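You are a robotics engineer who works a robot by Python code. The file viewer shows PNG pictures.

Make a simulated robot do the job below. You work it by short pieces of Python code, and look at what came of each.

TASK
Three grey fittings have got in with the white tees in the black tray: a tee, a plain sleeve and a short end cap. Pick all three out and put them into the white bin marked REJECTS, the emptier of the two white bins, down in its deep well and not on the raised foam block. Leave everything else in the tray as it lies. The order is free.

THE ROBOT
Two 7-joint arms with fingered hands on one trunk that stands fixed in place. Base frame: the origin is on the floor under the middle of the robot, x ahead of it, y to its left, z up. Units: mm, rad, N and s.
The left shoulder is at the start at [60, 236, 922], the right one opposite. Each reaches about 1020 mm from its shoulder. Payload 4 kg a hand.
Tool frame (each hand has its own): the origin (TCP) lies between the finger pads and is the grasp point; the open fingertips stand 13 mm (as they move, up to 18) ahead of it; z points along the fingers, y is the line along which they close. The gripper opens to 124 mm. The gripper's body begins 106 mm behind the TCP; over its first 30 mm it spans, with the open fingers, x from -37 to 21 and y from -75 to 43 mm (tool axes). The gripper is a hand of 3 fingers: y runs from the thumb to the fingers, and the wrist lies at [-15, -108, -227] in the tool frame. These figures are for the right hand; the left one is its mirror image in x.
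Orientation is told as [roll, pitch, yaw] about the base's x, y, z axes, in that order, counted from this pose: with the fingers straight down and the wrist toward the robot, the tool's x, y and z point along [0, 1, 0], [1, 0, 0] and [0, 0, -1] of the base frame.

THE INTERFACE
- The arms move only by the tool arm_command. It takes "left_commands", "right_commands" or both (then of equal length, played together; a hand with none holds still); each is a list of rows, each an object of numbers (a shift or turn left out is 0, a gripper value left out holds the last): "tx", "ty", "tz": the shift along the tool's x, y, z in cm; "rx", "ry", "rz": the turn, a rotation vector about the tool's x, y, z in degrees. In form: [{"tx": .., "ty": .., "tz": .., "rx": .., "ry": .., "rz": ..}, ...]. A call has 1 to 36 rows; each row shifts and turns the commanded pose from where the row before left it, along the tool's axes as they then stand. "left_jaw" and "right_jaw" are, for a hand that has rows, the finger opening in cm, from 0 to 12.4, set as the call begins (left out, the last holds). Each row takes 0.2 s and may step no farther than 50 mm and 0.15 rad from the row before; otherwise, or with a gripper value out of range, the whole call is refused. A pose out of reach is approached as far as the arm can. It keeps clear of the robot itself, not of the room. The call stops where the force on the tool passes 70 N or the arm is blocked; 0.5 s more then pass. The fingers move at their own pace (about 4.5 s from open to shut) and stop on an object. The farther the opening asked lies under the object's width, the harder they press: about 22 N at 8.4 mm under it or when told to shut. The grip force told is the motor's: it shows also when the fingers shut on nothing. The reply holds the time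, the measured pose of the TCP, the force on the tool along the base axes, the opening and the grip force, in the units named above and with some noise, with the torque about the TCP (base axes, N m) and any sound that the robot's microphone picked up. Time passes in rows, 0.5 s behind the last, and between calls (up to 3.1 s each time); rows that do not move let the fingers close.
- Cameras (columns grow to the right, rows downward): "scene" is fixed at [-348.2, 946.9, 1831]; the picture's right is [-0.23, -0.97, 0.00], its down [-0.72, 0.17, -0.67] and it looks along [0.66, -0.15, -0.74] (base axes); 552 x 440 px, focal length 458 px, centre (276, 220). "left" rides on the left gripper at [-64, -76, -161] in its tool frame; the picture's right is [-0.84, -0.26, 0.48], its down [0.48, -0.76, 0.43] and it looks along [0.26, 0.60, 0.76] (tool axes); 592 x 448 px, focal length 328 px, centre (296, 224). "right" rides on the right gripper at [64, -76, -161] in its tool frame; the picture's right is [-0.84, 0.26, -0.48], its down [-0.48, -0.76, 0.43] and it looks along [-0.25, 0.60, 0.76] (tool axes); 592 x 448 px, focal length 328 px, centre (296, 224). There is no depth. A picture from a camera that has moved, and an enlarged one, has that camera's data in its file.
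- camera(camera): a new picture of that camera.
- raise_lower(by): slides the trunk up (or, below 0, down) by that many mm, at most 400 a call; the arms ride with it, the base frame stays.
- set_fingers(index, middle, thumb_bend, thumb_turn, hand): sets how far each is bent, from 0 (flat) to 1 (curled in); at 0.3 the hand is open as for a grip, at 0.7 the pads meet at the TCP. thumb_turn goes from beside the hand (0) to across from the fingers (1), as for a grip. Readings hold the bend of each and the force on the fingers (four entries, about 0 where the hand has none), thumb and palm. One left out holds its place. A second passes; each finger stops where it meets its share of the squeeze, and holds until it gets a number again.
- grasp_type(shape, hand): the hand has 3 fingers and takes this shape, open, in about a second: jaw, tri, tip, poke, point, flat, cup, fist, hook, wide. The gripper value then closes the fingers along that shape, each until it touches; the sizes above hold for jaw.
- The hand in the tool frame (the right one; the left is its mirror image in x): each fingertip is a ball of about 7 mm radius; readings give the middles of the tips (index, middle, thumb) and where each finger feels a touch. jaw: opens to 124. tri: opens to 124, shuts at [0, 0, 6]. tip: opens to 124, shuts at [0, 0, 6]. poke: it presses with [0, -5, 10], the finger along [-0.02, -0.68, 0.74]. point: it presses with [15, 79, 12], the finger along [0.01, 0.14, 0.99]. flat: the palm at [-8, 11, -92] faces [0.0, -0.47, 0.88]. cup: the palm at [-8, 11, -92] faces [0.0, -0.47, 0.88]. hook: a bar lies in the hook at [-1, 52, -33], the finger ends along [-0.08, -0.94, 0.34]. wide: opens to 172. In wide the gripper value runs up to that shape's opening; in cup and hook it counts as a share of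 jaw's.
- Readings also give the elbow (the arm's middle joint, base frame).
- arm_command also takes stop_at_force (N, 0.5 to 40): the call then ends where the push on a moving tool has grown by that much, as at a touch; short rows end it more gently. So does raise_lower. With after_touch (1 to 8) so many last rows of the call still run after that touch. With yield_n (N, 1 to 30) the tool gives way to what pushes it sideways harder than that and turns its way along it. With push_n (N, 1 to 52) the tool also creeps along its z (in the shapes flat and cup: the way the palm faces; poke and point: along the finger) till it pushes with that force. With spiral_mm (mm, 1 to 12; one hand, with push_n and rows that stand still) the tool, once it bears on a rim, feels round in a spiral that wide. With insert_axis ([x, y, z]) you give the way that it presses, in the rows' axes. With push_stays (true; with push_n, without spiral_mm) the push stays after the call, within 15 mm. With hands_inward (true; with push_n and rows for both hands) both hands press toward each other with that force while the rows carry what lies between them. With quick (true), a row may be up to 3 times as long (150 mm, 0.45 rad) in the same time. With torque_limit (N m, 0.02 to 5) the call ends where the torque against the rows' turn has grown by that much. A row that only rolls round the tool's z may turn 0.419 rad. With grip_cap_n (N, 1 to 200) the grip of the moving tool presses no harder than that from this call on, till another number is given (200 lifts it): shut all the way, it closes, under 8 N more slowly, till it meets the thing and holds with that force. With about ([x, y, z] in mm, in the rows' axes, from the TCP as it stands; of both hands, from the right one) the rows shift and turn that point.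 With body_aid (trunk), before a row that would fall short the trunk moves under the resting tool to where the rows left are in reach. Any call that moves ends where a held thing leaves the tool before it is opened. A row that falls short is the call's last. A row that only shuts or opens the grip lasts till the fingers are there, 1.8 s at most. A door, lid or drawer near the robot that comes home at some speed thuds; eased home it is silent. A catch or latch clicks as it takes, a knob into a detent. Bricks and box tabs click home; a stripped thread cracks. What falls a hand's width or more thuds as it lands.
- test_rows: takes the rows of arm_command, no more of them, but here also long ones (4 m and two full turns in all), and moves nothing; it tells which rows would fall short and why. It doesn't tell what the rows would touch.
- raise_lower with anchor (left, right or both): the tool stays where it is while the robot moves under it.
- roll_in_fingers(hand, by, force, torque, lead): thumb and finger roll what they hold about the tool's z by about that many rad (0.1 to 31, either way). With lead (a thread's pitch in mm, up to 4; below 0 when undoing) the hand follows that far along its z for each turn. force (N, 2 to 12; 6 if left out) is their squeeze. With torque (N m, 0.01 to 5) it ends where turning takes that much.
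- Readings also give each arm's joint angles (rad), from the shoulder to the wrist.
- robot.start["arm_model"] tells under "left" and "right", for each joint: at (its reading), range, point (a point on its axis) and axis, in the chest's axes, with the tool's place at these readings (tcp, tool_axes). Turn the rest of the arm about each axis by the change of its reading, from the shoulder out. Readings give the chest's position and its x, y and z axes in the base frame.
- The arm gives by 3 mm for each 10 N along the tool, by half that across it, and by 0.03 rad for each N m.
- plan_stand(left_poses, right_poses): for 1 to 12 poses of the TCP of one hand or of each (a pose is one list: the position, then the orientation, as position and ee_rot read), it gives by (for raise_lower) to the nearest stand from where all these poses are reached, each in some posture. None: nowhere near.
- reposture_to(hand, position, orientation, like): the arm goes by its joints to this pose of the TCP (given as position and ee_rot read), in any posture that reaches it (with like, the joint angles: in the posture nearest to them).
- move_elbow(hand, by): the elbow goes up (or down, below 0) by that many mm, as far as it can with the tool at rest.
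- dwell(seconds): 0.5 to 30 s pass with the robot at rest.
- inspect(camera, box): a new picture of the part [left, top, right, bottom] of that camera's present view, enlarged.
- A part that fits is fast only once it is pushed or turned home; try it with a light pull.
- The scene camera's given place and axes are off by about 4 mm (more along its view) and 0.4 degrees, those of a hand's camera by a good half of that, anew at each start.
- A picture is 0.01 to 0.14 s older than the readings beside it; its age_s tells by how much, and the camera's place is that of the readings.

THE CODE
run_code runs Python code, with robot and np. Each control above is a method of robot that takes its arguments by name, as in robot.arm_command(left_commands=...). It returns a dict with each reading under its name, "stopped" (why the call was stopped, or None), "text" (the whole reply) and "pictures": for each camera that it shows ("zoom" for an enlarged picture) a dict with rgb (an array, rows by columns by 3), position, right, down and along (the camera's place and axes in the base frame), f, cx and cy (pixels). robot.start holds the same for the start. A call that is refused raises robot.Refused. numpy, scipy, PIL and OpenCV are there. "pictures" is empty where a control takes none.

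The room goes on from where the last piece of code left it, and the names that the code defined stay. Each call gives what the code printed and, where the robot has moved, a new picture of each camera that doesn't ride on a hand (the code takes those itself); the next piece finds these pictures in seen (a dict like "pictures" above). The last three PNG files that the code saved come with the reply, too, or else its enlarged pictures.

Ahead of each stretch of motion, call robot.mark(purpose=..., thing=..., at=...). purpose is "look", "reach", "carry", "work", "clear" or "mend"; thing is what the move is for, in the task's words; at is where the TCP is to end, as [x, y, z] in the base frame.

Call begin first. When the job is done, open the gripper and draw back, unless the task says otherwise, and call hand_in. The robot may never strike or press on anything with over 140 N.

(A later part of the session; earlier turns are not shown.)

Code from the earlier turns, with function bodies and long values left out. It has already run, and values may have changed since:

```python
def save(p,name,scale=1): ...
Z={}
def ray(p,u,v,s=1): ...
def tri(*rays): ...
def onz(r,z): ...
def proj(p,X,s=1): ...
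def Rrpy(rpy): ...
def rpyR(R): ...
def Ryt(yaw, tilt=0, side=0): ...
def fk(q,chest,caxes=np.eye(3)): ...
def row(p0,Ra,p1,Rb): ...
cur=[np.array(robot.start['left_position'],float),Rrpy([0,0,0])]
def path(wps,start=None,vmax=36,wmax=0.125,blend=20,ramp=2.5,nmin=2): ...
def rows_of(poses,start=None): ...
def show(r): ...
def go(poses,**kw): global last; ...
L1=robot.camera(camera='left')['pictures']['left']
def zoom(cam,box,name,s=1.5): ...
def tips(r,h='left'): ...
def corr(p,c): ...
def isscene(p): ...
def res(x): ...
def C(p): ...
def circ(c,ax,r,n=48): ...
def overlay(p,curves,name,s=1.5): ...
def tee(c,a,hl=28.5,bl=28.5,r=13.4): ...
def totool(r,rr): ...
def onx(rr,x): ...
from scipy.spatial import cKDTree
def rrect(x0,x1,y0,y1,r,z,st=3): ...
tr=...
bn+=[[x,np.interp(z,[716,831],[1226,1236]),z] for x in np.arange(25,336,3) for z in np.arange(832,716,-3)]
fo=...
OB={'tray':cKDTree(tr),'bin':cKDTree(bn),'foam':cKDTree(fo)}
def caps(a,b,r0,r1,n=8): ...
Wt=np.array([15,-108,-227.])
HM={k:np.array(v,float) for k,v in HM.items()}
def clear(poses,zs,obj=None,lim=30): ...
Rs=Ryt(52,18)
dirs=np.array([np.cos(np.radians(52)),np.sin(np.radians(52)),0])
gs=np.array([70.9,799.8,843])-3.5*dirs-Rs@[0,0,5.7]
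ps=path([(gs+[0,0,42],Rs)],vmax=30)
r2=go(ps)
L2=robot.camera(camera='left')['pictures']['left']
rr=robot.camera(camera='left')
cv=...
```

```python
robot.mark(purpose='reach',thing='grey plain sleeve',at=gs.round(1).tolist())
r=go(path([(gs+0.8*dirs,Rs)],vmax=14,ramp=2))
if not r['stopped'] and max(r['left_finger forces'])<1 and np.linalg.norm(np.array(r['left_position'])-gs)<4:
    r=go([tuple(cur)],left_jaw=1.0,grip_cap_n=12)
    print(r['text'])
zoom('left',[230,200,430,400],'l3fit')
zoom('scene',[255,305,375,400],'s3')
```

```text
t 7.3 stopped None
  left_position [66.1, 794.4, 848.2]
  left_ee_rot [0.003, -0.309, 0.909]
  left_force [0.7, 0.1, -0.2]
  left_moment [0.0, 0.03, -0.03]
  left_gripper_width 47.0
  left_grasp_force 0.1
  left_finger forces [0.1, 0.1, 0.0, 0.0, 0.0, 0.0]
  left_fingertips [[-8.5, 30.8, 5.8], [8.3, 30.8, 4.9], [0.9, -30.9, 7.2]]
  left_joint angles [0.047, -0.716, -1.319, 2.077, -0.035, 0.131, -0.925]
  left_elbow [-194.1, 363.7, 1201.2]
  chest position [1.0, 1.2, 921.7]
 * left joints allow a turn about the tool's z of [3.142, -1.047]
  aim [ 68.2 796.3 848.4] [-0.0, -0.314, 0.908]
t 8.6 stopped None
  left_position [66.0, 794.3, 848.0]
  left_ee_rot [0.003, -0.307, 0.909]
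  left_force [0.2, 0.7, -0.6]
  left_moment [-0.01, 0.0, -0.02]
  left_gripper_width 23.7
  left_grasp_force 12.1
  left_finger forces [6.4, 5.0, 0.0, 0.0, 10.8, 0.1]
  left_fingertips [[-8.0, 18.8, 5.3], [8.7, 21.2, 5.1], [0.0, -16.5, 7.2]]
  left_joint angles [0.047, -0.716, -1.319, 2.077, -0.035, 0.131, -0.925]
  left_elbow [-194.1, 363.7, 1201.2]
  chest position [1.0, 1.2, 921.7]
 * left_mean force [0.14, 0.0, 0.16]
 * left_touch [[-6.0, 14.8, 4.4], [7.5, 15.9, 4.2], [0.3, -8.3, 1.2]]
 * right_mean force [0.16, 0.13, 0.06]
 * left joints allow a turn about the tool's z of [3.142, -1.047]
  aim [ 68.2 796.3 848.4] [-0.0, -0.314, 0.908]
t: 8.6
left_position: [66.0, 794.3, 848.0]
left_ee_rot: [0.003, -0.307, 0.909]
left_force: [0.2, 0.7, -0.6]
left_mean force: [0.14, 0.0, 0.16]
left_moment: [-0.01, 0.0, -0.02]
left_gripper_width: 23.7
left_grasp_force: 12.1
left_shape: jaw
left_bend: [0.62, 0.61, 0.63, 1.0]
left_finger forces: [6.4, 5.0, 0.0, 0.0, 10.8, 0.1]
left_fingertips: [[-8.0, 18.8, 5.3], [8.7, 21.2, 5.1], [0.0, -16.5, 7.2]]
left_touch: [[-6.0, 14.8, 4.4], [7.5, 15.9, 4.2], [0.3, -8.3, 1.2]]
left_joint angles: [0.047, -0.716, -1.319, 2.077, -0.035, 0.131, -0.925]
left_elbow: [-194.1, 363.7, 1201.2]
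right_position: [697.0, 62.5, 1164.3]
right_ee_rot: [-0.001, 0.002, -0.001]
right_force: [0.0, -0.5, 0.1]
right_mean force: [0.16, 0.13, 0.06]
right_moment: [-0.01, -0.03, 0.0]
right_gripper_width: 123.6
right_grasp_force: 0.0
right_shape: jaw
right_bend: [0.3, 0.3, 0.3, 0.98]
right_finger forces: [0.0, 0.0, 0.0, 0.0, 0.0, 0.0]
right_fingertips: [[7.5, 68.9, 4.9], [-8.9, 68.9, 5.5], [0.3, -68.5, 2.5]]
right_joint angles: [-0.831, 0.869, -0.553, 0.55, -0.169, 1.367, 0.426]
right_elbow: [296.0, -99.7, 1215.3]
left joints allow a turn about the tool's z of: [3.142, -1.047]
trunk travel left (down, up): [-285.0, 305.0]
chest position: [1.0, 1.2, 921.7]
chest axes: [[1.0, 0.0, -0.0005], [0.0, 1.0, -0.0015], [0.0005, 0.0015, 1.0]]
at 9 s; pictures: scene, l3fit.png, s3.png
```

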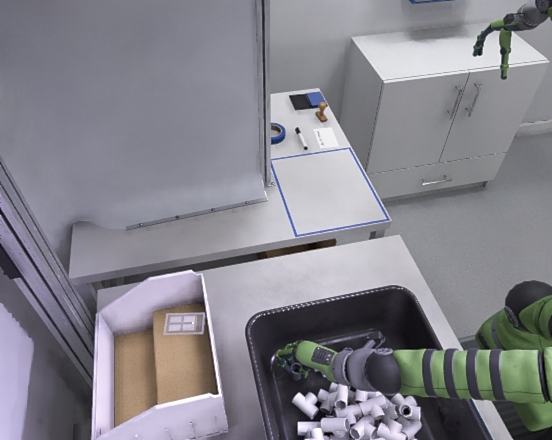

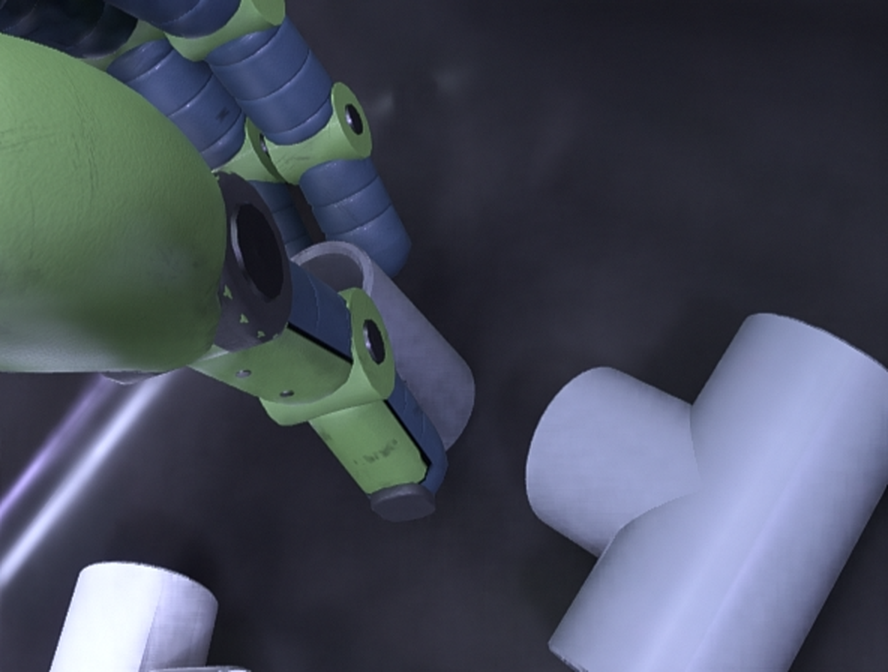

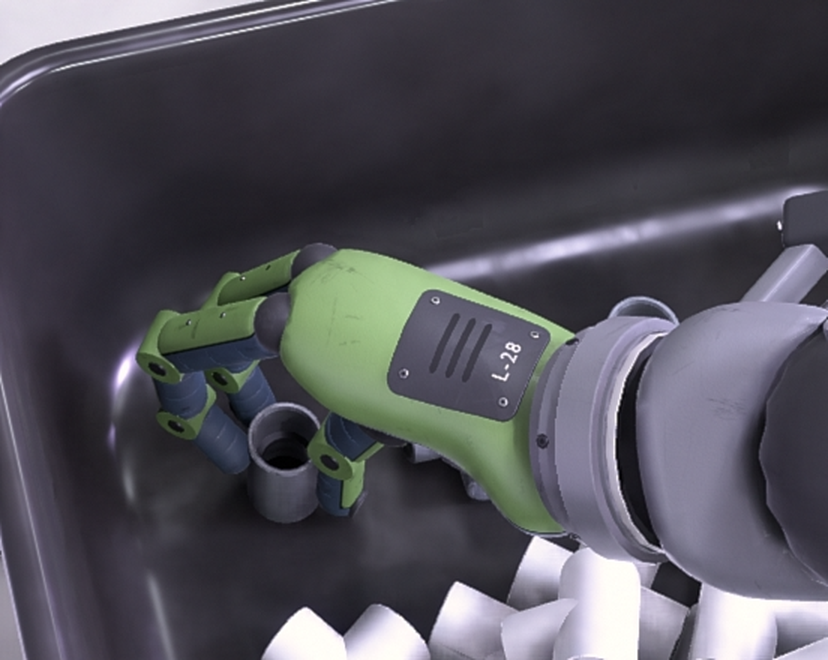

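```python
robot.mark(purpose='carry',thing='grey plain sleeve',at=[68,796,998])
r=robot.raise_lower(by=150); show(r)
cur[0]=cur[0]+[0,0,150]
ZS=r['chest position'][2]
if not r['stopped'] and r['left_gripper_width']>18:
    ps=path([([120,965,1005],Ryt(84,17))])
    OBJ=[[0,0,20,18]]
    tx=robot.test_rows(left_commands=rows_of(ps))['text']; print(clear(ps,ZS,OBJ),tx)
    if tx.startswith('every'):
        robot.mark(purpose='carry',thing='grey plain sleeve',at=[120,965,1005])
        r4=go(ps)
L4=robot.camera(camera='left')['pictures']['left']; save(L4,'L4.png',2)
```

```text
t 11.1 stopped None
  left_position [67.5, 793.7, 996.8]
  left_ee_rot [0.003, -0.307, 0.909]
  left_force [-0.1, -0.2, -0.1]
  left_moment [0.02, -0.01, 0.0]
  left_gripper_width 21.3
  left_grasp_force 11.3
  left_finger forces [6.9, 5.2, 0.0, 0.0, 12.0, 0.0]
  left_fingertips [[-9.3, 19.9, 5.2], [8.7, 21.2, 5.1], [0.0, -16.5, 7.2]]
  left_joint angles [0.045, -0.719, -1.319, 2.077, -0.066, 0.129, -0.897]
  left_elbow [-194.0, 361.0, 1350.4]
  chest position [0.2, 2.5, 1070.7]
 * left_touch [[-6.5, 15.5, 2.6], [7.5, 16.8, 4.2], [0.5, -6.9, -0.6]]
({('obj', 'tray'): (23.7, 3)}, 'reach', 464, 575) every row is in reach
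left fingertips at the last pose, as now bent (base frame): [[130.0, 982.0, 1006.0], [112.0, 985.0, 1006.0], [117.0, 949.0, 992.0]]
t 13.7 stopped None
  left_position [119.8, 963.2, 1004.2]
  left_ee_rot [0.004, -0.298, 1.46]
  left_force [-0.1, 0.2, -0.4]
  left_moment [0.03, -0.03, -0.01]
  left_gripper_width 21.2
  left_grasp_force 11.8
  left_finger forces [7.0, 5.3, 0.1, 0.0, 12.0, 0.0]
  left_fingertips [[-9.3, 19.9, 5.2], [8.7, 21.2, 5.1], [0.0, -16.5, 7.2]]
  left_joint angles [-1.15, -0.236, -2.578, 1.681, 1.026, -0.084, -1.176]
  left_elbow [28.1, 480.7, 1383.3]
  chest position [-0.0, 1.7, 1071.8]
 * left_touch [[-5.5, 16.4, 3.6], [7.3, 17.3, 3.6], [-0.4, -6.4, -0.9]]
 * left joints allow a turn about the tool's z of [2.269, -2.618]
  aim [ 120.  965. 1005.] [-0.0, -0.297, 1.466]
at 14 s; pictures: scene, L4.png
```

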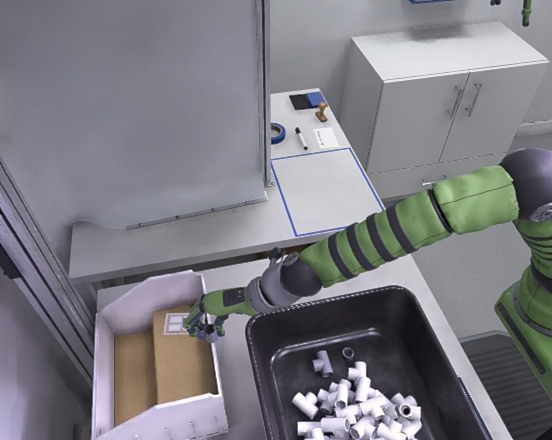

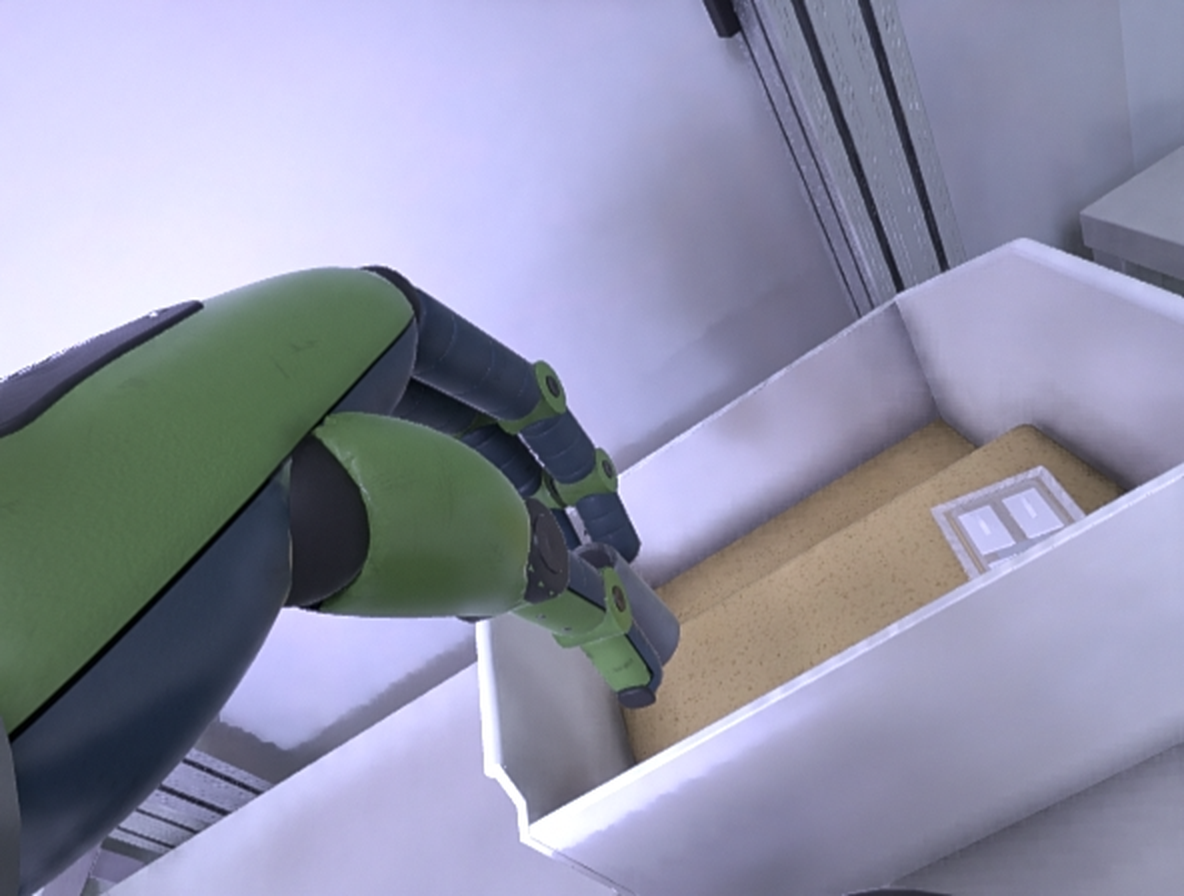

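```python
zoom('left',[0,340,140,448],'l4a')
zoom('left',[440,200,592,320],'l4b')
R4=robot.camera(camera='right')['pictures']['right']; save(R4,'R4.png',1.5)
for uv in [(105,893),(280,785),(475,665)]: print(onz(ray(C(L4),*uv,2),705))
for uv in [(100,850),(60,890)]: print(onz(ray(C(L4),*uv,2),830))
for uv,z in [((527,833),914),((1180,470),914),((938,421),716),((660,588),716),((1025,424),801),((685,622),801),((897,298),831),((620,477),831)]: print(onz(ray(C(L4),*uv,2),z))
```

```text
[-667.  1278.5  705. ]
[-404.1 1278.2  705. ]
[-145.3 1277.6  705. ]
[-458.3 1198.6  830. ]
[-497.4 1182.5  830. ]
[ 28.4 972.3 914. ]
[290.7 972.2 914. ]
[ 325.8 1226.3  716. ]
[  62.2 1227.9  716. ]
[ 325.4 1111.2  801. ]
[  91.8 1113.4  801. ]
[ 334.2 1240.3  831. ]
[  94.8 1240.7  831. ]
at 14 s; pictures: l4a.png, l4b.png, R4.png
```

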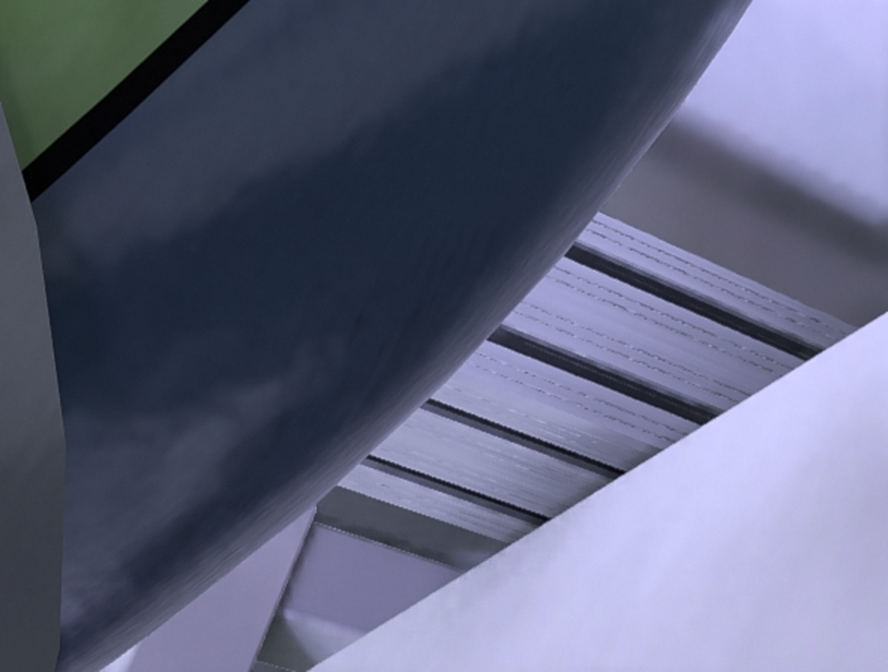

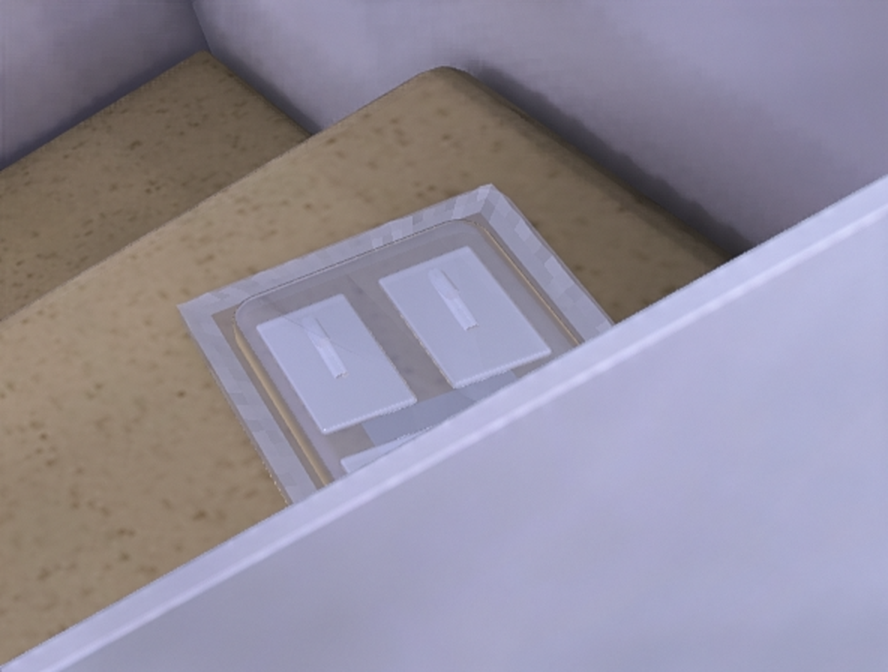

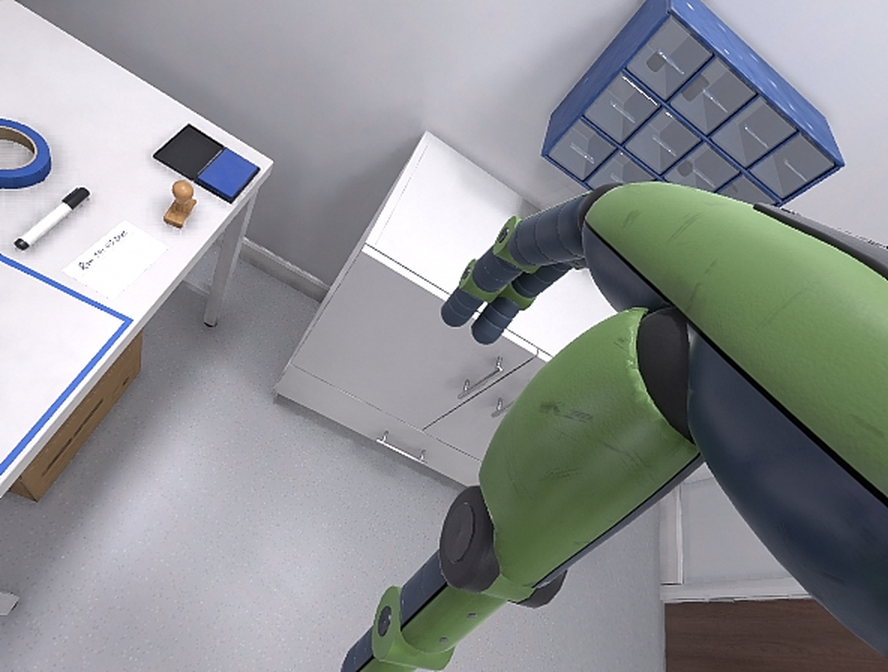

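```python
Rr=Ryt(84,17)
ps=path([([170,1158,975],Rr),([178,1157,830],Rr,26)],blend=35)
tx=robot.test_rows(left_commands=rows_of(ps+[(np.array([178,1156,797.]),Rr)]))['text']; print(clear(ps,ZS,OBJ),clear([(np.array([178,1156,797.]),Rr)],ZS,OBJ),tx)
print(np.array([p for p,R in ps]))
if tx.startswith('every'):
    robot.mark(purpose='carry',thing='grey plain sleeve',at=[178,1156,797])
    r5=go(ps)
    L5=robot.camera(camera='left')['pictures']['left']; save(L5,'L5.png',2)
    zoom('scene',[90,260,330,440],'s5')
```

```text
({('th', 'foam'): (16.2, 13)}, 'reach', 582, 761) ({('idx', 'bin'): (26.9, 0), ('mid', 'bin'): (23.0, 0), ('th', 'foam'): (11.4, 0), ('wrist', 'bin'): (22.6, 0), ('cam', 'bin'): (26.0, 0), ('arm', 'tray'): (10.3, 0), ('arm', 'bin'): (28.0, 0)}, 'reach', 763, 763) every row is in reach
left fingertips at the last pose, as now bent (base frame): [[187.0, 1173.0, 798.0], [170.0, 1176.0, 798.0], [175.0, 1140.0, 784.0]]
[[ 121.6  971.3 1004. ]
 [ 126.6  990.3 1001.1]
 [ 134.3 1020.4  996.4]
 [ 142.5 1052.   991.5]
 [ 150.7 1083.6  986.4]
 [ 158.9 1114.9  979.9]
 [ 166.5 1142.1  965.7]
 [ 170.8 1153.8  943. ]
 [ 172.9 1156.8  919.3]
 [ 174.4 1157.3  895.5]
 [ 175.7 1157.3  871.7]
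 [ 176.9 1157.1  849.1]
 [ 177.7 1157.   834.8]
 [ 178.  1157.   830. ]]
t 17.5 stopped None
  left_position [177.5, 1155.2, 828.6]
  left_ee_rot [0.0, -0.297, 1.471]
  left_force [0.5, -0.7, -0.5]
  left_moment [-0.01, -0.01, 0.01]
  left_gripper_width 21.0
  left_grasp_force 12.1
  left_finger forces [6.8, 5.3, 0.0, 0.0, 12.0, 0.0]
  left_fingertips [[-9.3, 19.9, 5.2], [8.7, 21.2, 5.1], [0.0, -16.5, 7.2]]
  left_joint angles [-1.426, -1.126, -2.133, 0.611, 1.613, -0.447, -2.492]
  left_elbow [38.5, 634.8, 1089.8]
  chest position [1.3, 3.7, 1071.7]
 * left_touch [[-5.6, 15.8, 3.8], [6.6, 17.0, 4.0], [-0.3, -6.9, -1.4]]
 * left joints allow a turn about the tool's z of [0.0, -0.524]
  aim [ 178. 1157.  830.] [-0.0, -0.297, 1.466]
at 18 s; pictures: scene, L5.png, s5.png
```

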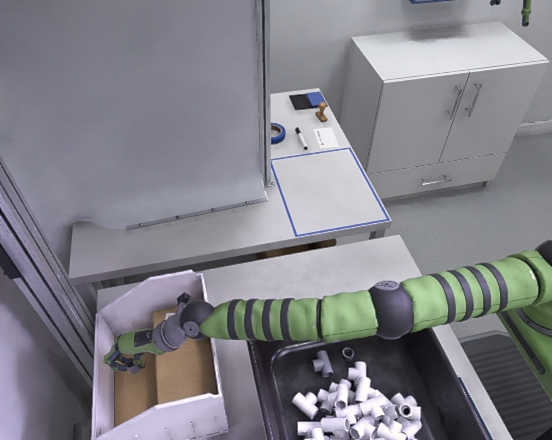

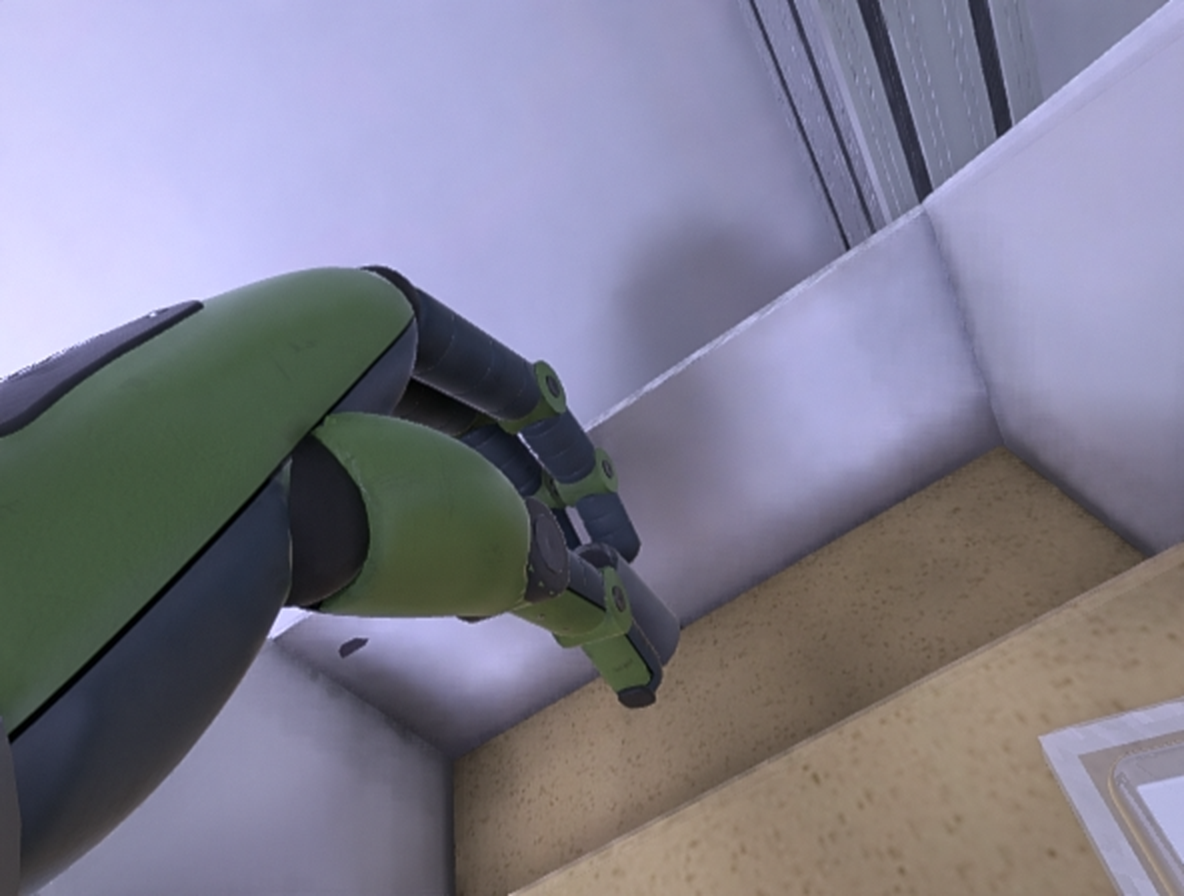

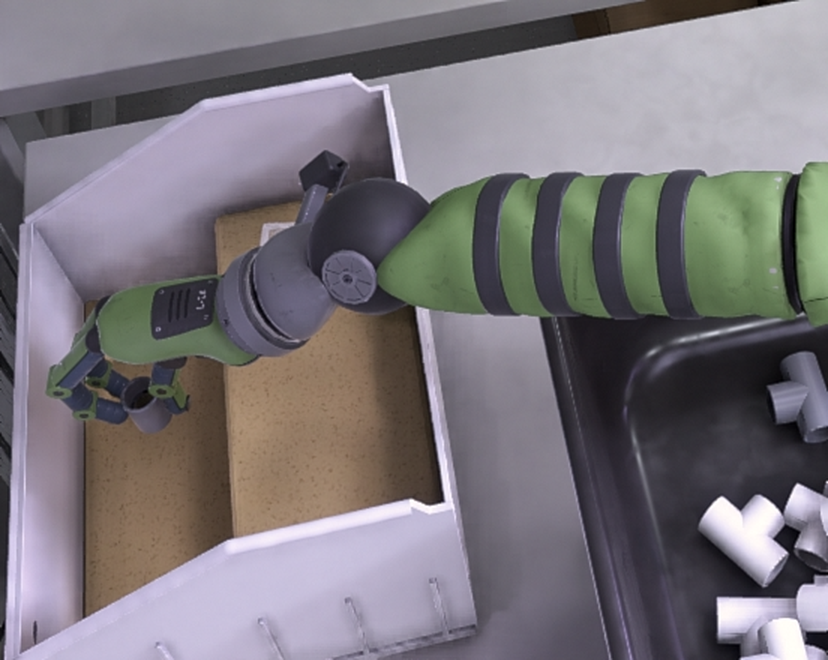

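```python
def armclear(r):
    pts,ax,tcp,TR=fk(r['left_joint angles'],r['chest position'],r['chest axes'])
    W=np.array(r['left_position'])+Rrpy(r['left_ee_rot'])@Wt
    c=np.array([W+ax[4]*d for d in np.arange(0,370,4)])
    return W,pts[5],np.round(ax[4],3).tolist(),{o:round(float(t.query(c)[0].min()-41),1) for o,t in OB.items()}
print(armclear(r5))
# rim as seen from several views: lines in the x-z plane
for p,s,uv in [(L2,2,(900,172)),(L2,2,(1180,129)),(L1,2,(1180,687)),(Z['tray'],1.5,(480,177)),(Z['ltray'],1.5,(65,410))]:
    o,d=ray(C(p),*uv,s); print([round(float(onz((o,d),z)[0]),1) for z in (930,935,940,945)], round(np.degrees(np.arctan2(-d[2],d[0]))))
for uv,z in [((510,893),801),((1180,546),801),((455,762),716),((1001,446),716),((585,426),831)]: print(onz(ray(C(L5),*uv,2),z))
print(tri(ray(C(L5),1001,446,2),ray(C(Z['bin']),211,279,1.5),ray(C(L4),938,421,2)))
```

```text
(array([ 145.7,  987.8, 1014.1]), array([ 143.3,  988.6, 1015.6]), [-0.354, -0.901, 0.249], {'tray': 52.8, 'bin': 59.3, 'foam': 171.1})
[201.8, 193.3, 184.8, 176.3] 30
[200.3, 191.9, 183.5, 175.0] 31
[182.7, 181.4, 180.1, 178.9] 76
[186.9, 184.0, 181.0, 178.0] 59
[183.3, 182.2, 181.1, 180.1] 78
[ 118.2 1112.1  801. ]
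[ 301.1 1110.9  801. ]
[  32.7 1225.7  716. ]
[ 327.7 1225.5  716. ]
[ 190.2 1239.9  831. ]
(array([ 327. , 1225.3,  717.6]), [0.8, 1.7, 1.6])
at 18 s; pictures: none, as the robot has not moved
```

```python
ps=path([([178,1158,789],Rr)],vmax=14,ramp=2)
tx=robot.test_rows(left_commands=rows_of(ps))['text']; print(clear(ps,ZS,OBJ),tx)
if tx.startswith('every'):
    robot.mark(purpose='carry',thing='grey plain sleeve',at=[178,1158,789])
    r6=go(ps); print(armclear(r6))
    if not r6['stopped'] and r6['left_position'][1]>1148:
        robot.mark(purpose='clear',thing='grey plain sleeve',at=[178,1158,789])
        r=go([tuple(cur)],left_jaw=5.4)
    L6=robot.camera(camera='left')['pictures']['left']; save(L6,'L6.png',2)
    zoom('scene',[90,260,330,440],'s6')
```

```text
({('th', 'foam'): (12.8, 1), ('idx', 'bin'): (23.2, 4), ('mid', 'bin'): (19.5, 4), ('arm', 'tray'): (3.5, 4), ('wrist', 'bin'): (17.1, 4), ('cam', 'bin'): (24.9, 4), ('arm', 'bin'): (20.4, 4)}, 'reach', 761, 766) every row is in reach
left fingertips at the last pose, as now bent (base frame): [[188.0, 1175.0, 790.0], [170.0, 1178.0, 790.0], [175.0, 1142.0, 776.0]]
t 19.1 stopped None
  left_position [176.1, 1156.1, 789.5]
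  left_ee_rot [0.0, -0.3, 1.467]
  left_force [0.6, 0.2, 0.1]
  left_moment [0.01, 0.02, 0.04]
  left_gripper_width 21.0
  left_grasp_force 11.5
  left_finger forces [6.8, 5.3, 0.0, 0.0, 12.0, 0.1]
  left_fingertips [[-9.3, 19.9, 5.2], [8.7, 21.2, 5.1], [0.0, -16.5, 7.2]]
  left_joint angles [-1.45, -1.196, -2.133, 0.559, 1.574, -0.414, -2.489]
  left_elbow [46.4, 638.2, 1060.3]
  chest position [1.3, 3.7, 1071.7]
 * left_touch [[-6.2, 15.9, 3.5], [7.2, 16.9, 3.7], [-1.5, -6.7, -0.4]]
 * left joints allow a turn about the tool's z of [0.0, -0.524]
  aim [ 178. 1158.  789.] [-0.0, -0.297, 1.466]
(array([143.5, 988.3, 974.4]), array([144. , 988.3, 975.3]), [-0.338, -0.899, 0.279], {'tray': 17.2, 'bin': 20.7, 'foam': 131.5})
t 20.4 stopped None
  left_position [175.9, 1156.1, 789.7]
  left_ee_rot [-0.001, -0.298, 1.47]
  left_force [-0.7, 0.3, 0.1]
  left_moment [0.01, 0.0, -0.02]
  left_gripper_width 53.4
  left_grasp_force 0.1
  left_finger forces [0.0, 0.0, 0.1, 0.0, 0.0, 0.0]
  left_fingertips [[-8.3, 34.2, 5.0], [9.2, 34.7, 5.7], [-0.1, -34.9, 6.8]]
  left_joint angles [-1.45, -1.196, -2.133, 0.559, 1.574, -0.414, -2.489]
  left_elbow [46.4, 638.2, 1060.3]
  chest position [1.3, 3.7, 1071.7]
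 * left_mean force [0.2, -0.01, 0.02]
 * right_mean force [-0.09, -0.02, 0.31]
 * left joints allow a turn about the tool's z of [0.0, -0.524]
  aim [ 178. 1158.  789.] [-0.0, -0.297, 1.466]
at 20 s; pictures: scene, L6.png, s6.png
```

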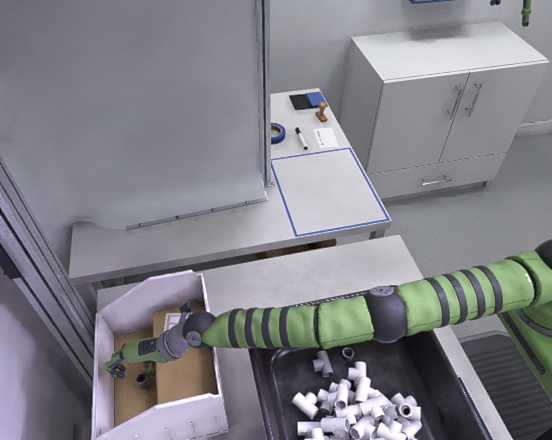

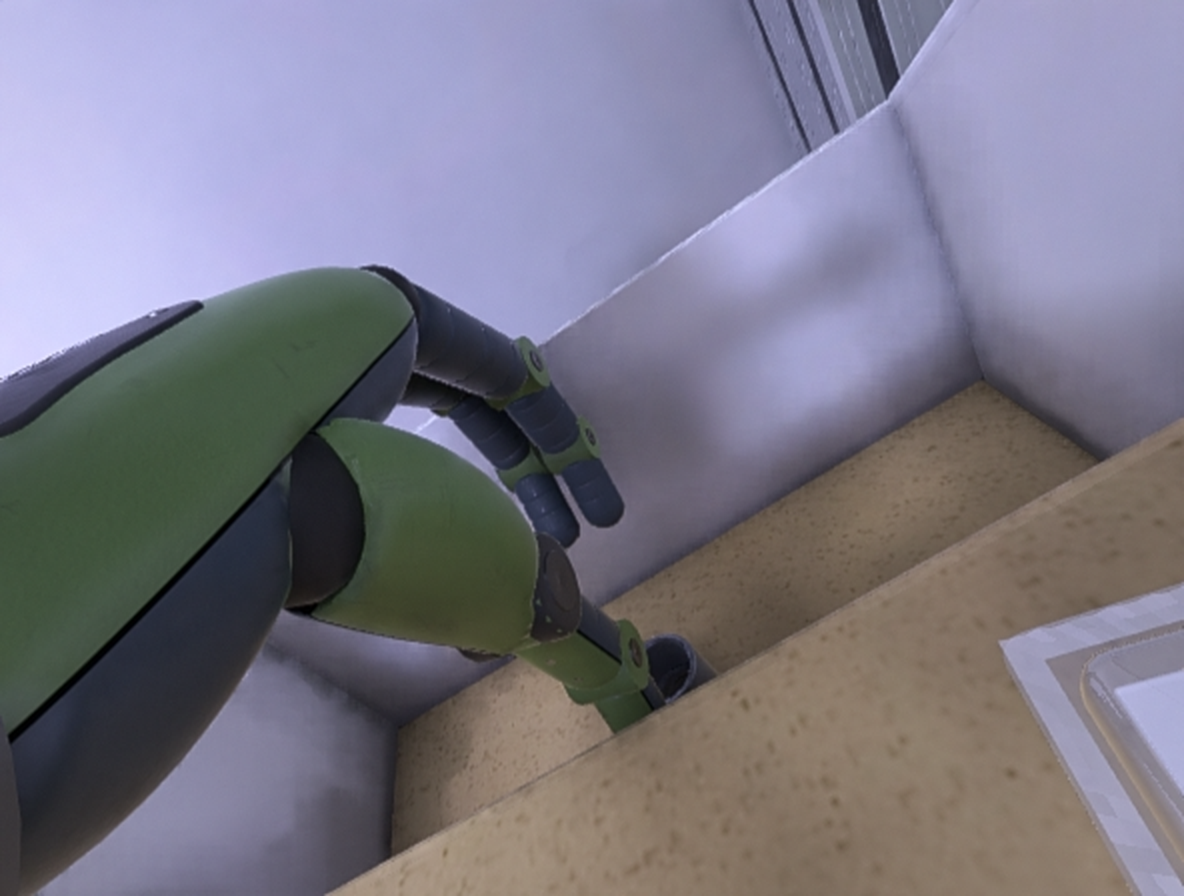

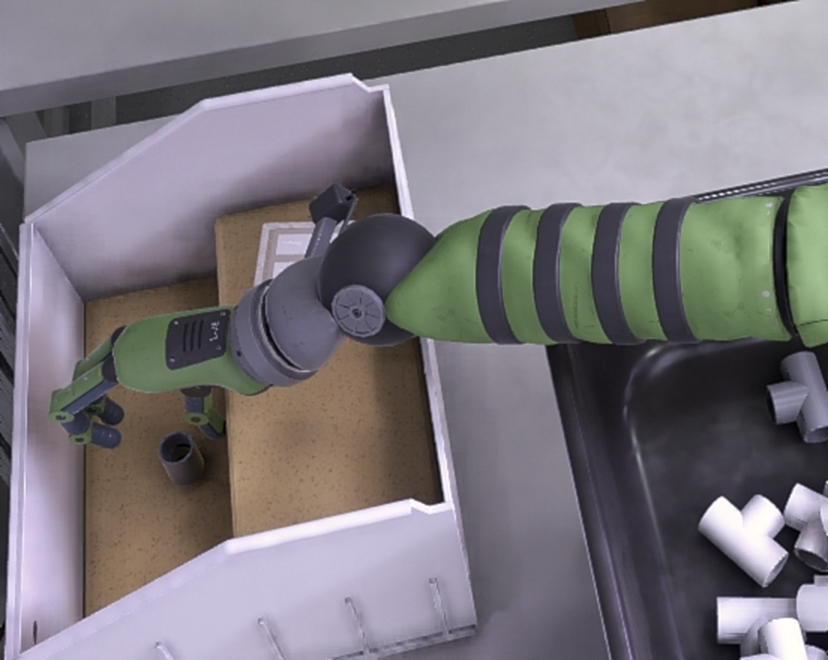

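```python
Rt=Ryt(89,4); gt=np.array([76,735.7,841.3])
ps=path([([172,1156,990],Rr),([80,745,1005],Ryt(89,6),42),(gt+[0.5,0.5,38],Rt,26)],blend=35)
tx=robot.test_rows(left_commands=rows_of(ps+[(gt,Rt)]))['text']; print(len(ps),clear(ps+[(gt,Rt)],ZS,lim=45),tx)
if tx.startswith('every'):
    robot.mark(purpose='reach',thing='grey tee',at=gt.tolist())
    r7=go(ps)
    L7=robot.camera(camera='left')['pictures']['left']
    cv=tee([76,730.9,835.5],0.0,26,25.5,12.4)+[circ([86.4,669.8,841.5],[0,0,1],12.4),circ([86.4,669.8,823],[0,0,1],12.4)]
    overlay(zoom('left',[250,230,540,448],'l7'),cv,'l7.png')
    overlay(zoom('scene',[265,305,385,400],'s7'),cv+[circ(t,t-Z['s2']['position'],7) for t in tips(r7)],'s7.png')
```

```text
22 ({('idx', 'bin'): (24.8, 0), ('mid', 'bin'): (20.9, 0), ('th', 'foam'): (13.1, 1), ('wrist', 'bin'): (22.9, 0), ('cam', 'bin'): (27.4, 0), ('arm', 'tray'): (9.8, 0), ('arm', 'bin'): (27.3, 0), ('th', 'tray'): (35.7, 22), ('idx', 'tray'): (28.5, 22), ('mid', 'tray'): (44.8, 22)}, 'reach', 377, 765) every row is in reach
left fingertips at the last pose, as now bent (base frame): [[83.0, 768.0, 839.0], [66.0, 769.0, 839.0], [74.0, 700.0, 832.0]]
t 26.6 stopped None
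  left_position [75.0, 733.3, 880.0]
  left_ee_rot [0.004, -0.075, 1.551]
  left_force [-0.7, -0.5, 0.1]
  left_moment [0.0, 0.01, 0.02]
  left_gripper_width 53.5
  left_grasp_force 0.0
  left_finger forces [0.0, 0.0, 0.0, 0.0, 0.0, 0.0]
  left_fingertips [[-8.3, 34.2, 5.0], [8.9, 33.2, 5.0], [-0.2, -35.7, 6.8]]
  left_joint angles [-0.23, -0.735, -1.44, 2.339, 0.979, -0.759, -1.407]
  left_elbow [-187.7, 426.7, 1319.8]
  chest position [0.7, 2.3, 1072.1]
 * left joints allow a turn about the tool's z of [4.014, -5.934]
  aim [ 76.5 736.2 879.3] [0.0, -0.07, 1.553]
at 27 s; pictures: scene, l7.png, s7.png
```

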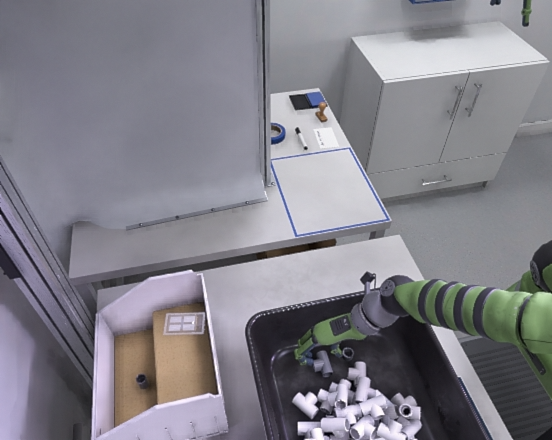

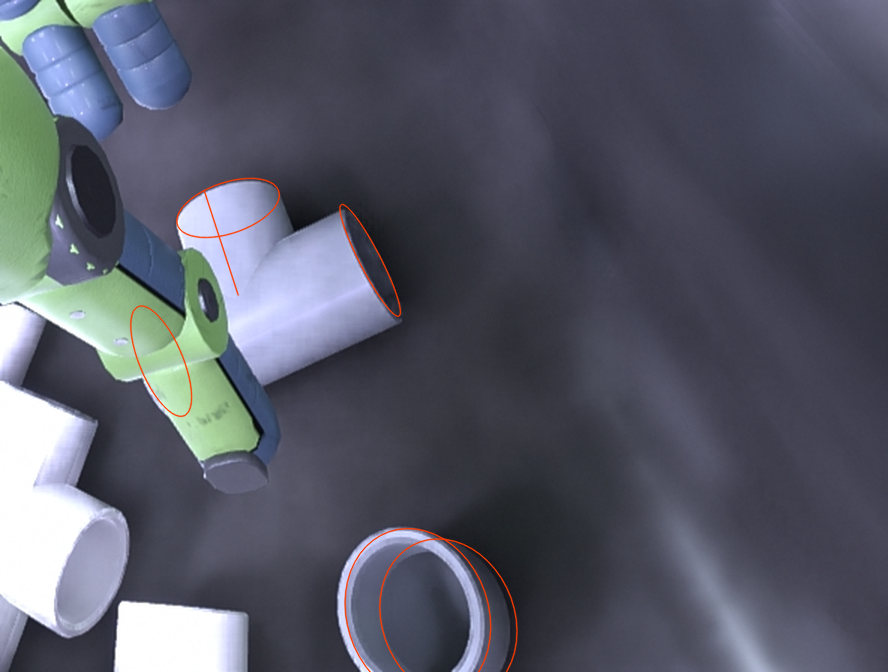

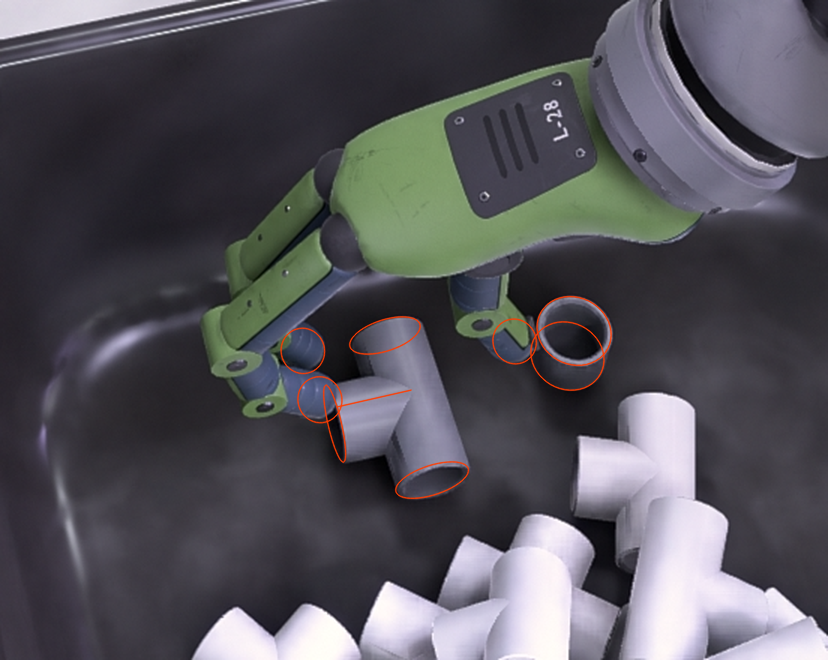

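```python
robot.mark(purpose='reach',thing='grey tee',at=gt.tolist())
r=go(path([([77.3,738.4,841.3],Rt)],vmax=14,ramp=2)); print(tips(r))
if not r['stopped'] and max(r['left_finger forces'])<1 and np.linalg.norm(np.array(r['left_position'])-gt)<3.5:
    r=go([tuple(cur)],left_jaw=2.2,grip_cap_n=12); print(tips(r))
overlay(zoom('left',[230,200,430,400],'l8'),cv,'l8.png')
zoom('scene',[265,305,385,400],'s8')
```

```text
t 28.0 stopped None
  left_position [76.4, 737.5, 842.0]
  left_ee_rot [0.004, -0.075, 1.551]
  left_force [0.3, 0.5, 0.0]
  left_moment [-0.01, 0.01, -0.01]
  left_gripper_width 53.5
  left_grasp_force 0.0
  left_finger forces [0.1, 0.0, 0.0, 0.0, 0.0, 0.1]
  left_fingertips [[-8.3, 34.2, 5.0], [8.9, 33.2, 5.0], [-0.2, -35.7, 6.8]]
  left_joint angles [-0.346, -0.806, -1.567, 2.332, 0.85, -0.817, -1.347]
  left_elbow [-198.8, 456.8, 1285.9]
  chest position [0.7, 2.4, 1072.0]
 * left joints allow a turn about the tool's z of [4.014, -5.934]
  aim [ 77.3 738.4 841.3] [0.0, -0.07, 1.553]
[[ 85.4 771.8 839.5]
 [ 68.1 771.1 839.5]
 [ 75.9 702.4 832.5]]
t 29.4 stopped None
  left_position [76.3, 737.4, 841.9]
  left_ee_rot [0.004, -0.075, 1.551]
  left_force [-0.9, -0.8, 0.0]
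  left_moment [-0.02, 0.0, -0.02]
  left_gripper_width 37.6
  left_grasp_force 9.4
  left_finger forces [6.4, 2.3, 0.1, 0.0, 8.3, 0.1]
  left_fingertips [[-8.4, 26.5, 5.3], [9.0, 23.6, 3.4], [-0.7, -26.3, 7.8]]
  left_joint angles [-0.346, -0.806, -1.567, 2.332, 0.85, -0.817, -1.347]
  left_elbow [-198.7, 454.5, 1283.6]
  chest position [0.7, 2.4, 1072.1]
 * left_mean force [0.05, -0.1, 0.05]
 * left_touch [[-8.3, 22.0, 4.9], [10.4, 21.1, 2.7], [-0.8, -17.5, 0.3]]
 * right_mean force [-0.26, 0.06, -0.07]
 * left joints allow a turn about the tool's z of [4.014, -5.934]
  aim [ 77.3 738.4 841.3] [0.0, -0.07, 1.553]
[[ 85.2 764.1 838.6]
 [ 67.8 761.4 840.3]
 [ 76.5 711.8 832.1]]
at 30 s; pictures: scene, l8.png, s8.png
```

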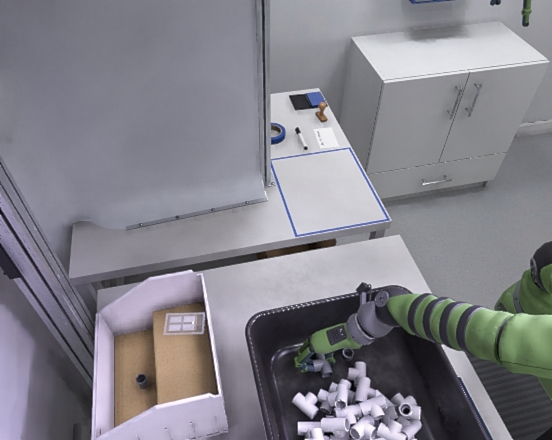

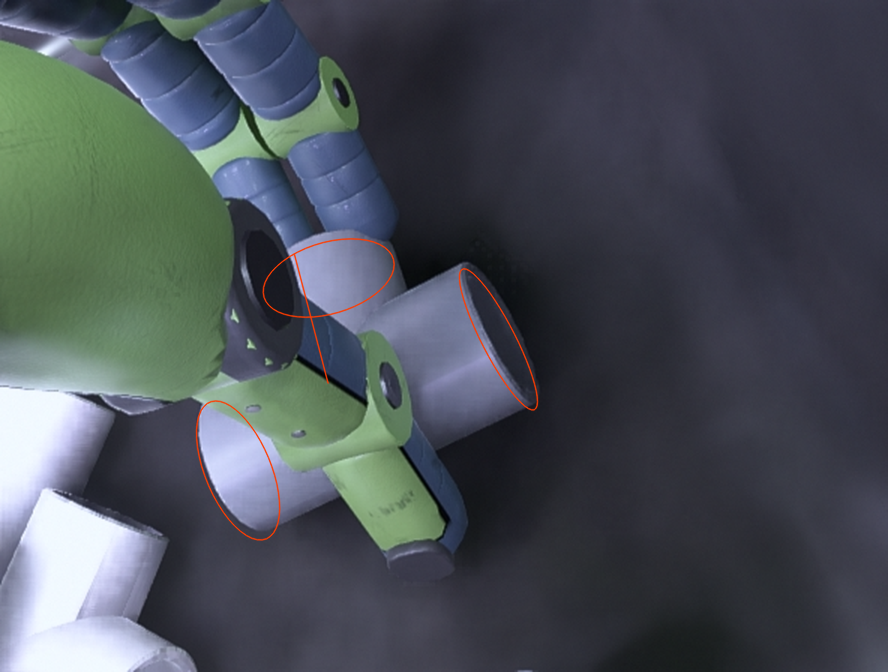

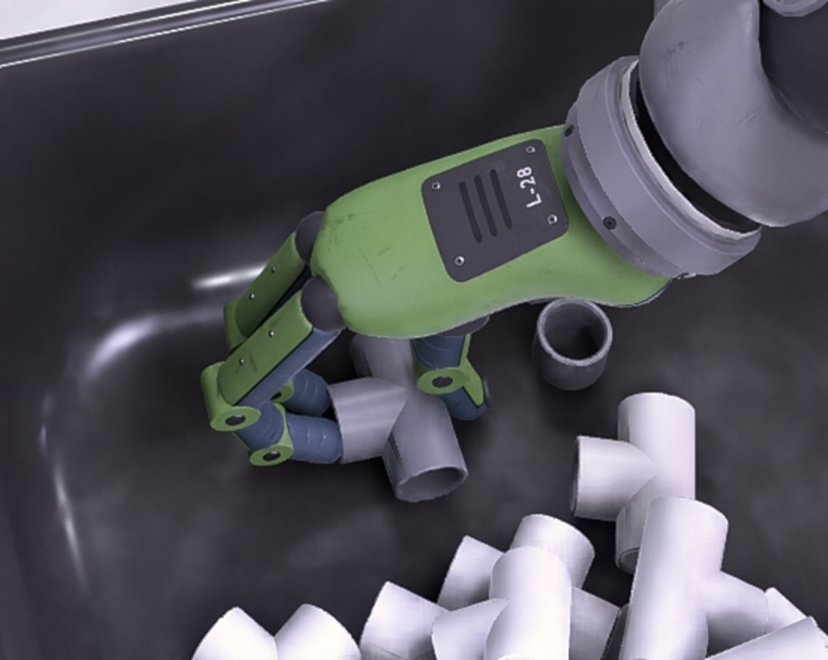

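```python
robot.mark(purpose='carry',thing='grey tee',at=[128,1158,789])
r=go(path([([78,740,885],Rt)],vmax=18,ramp=1.5)); print(tips(r))
zoom('left',[230,200,430,400],'l9')
zoom('scene',[265,305,385,400],'s9')
```

```text
t 30.8 stopped None
  left_position [76.5, 738.3, 885.3]
  left_ee_rot [0.004, -0.075, 1.551]
  left_force [0.5, -0.2, 0.5]
  left_moment [-0.01, -0.02, 0.02]
  left_gripper_width 37.3
  left_grasp_force 10.4
  left_finger forces [7.7, 3.0, 0.1, 0.1, 9.7, 0.1]
  left_fingertips [[-8.4, 26.5, 5.3], [9.3, 24.7, 5.3], [-0.7, -26.3, 7.8]]
  left_joint angles [-0.229, -0.717, -1.435, 2.323, 1.002, -0.744, -1.417]
  left_elbow [-184.1, 427.3, 1323.5]
  chest position [0.8, 2.3, 1071.8]
 * left_touch [[-8.5, 21.5, 5.9], [12.3, 20.8, 2.9], [-1.1, -17.1, 0.6]]
 * left joints allow a turn about the tool's z of [4.014, -5.934]
  aim [ 78. 740. 885.] [0.0, -0.07, 1.553]
[[ 85.4 765.  882. ]
 [ 67.7 763.5 881.9]
 [ 76.7 712.7 875.5]]
at 31 s; pictures: scene, l9.png, s9.png
```

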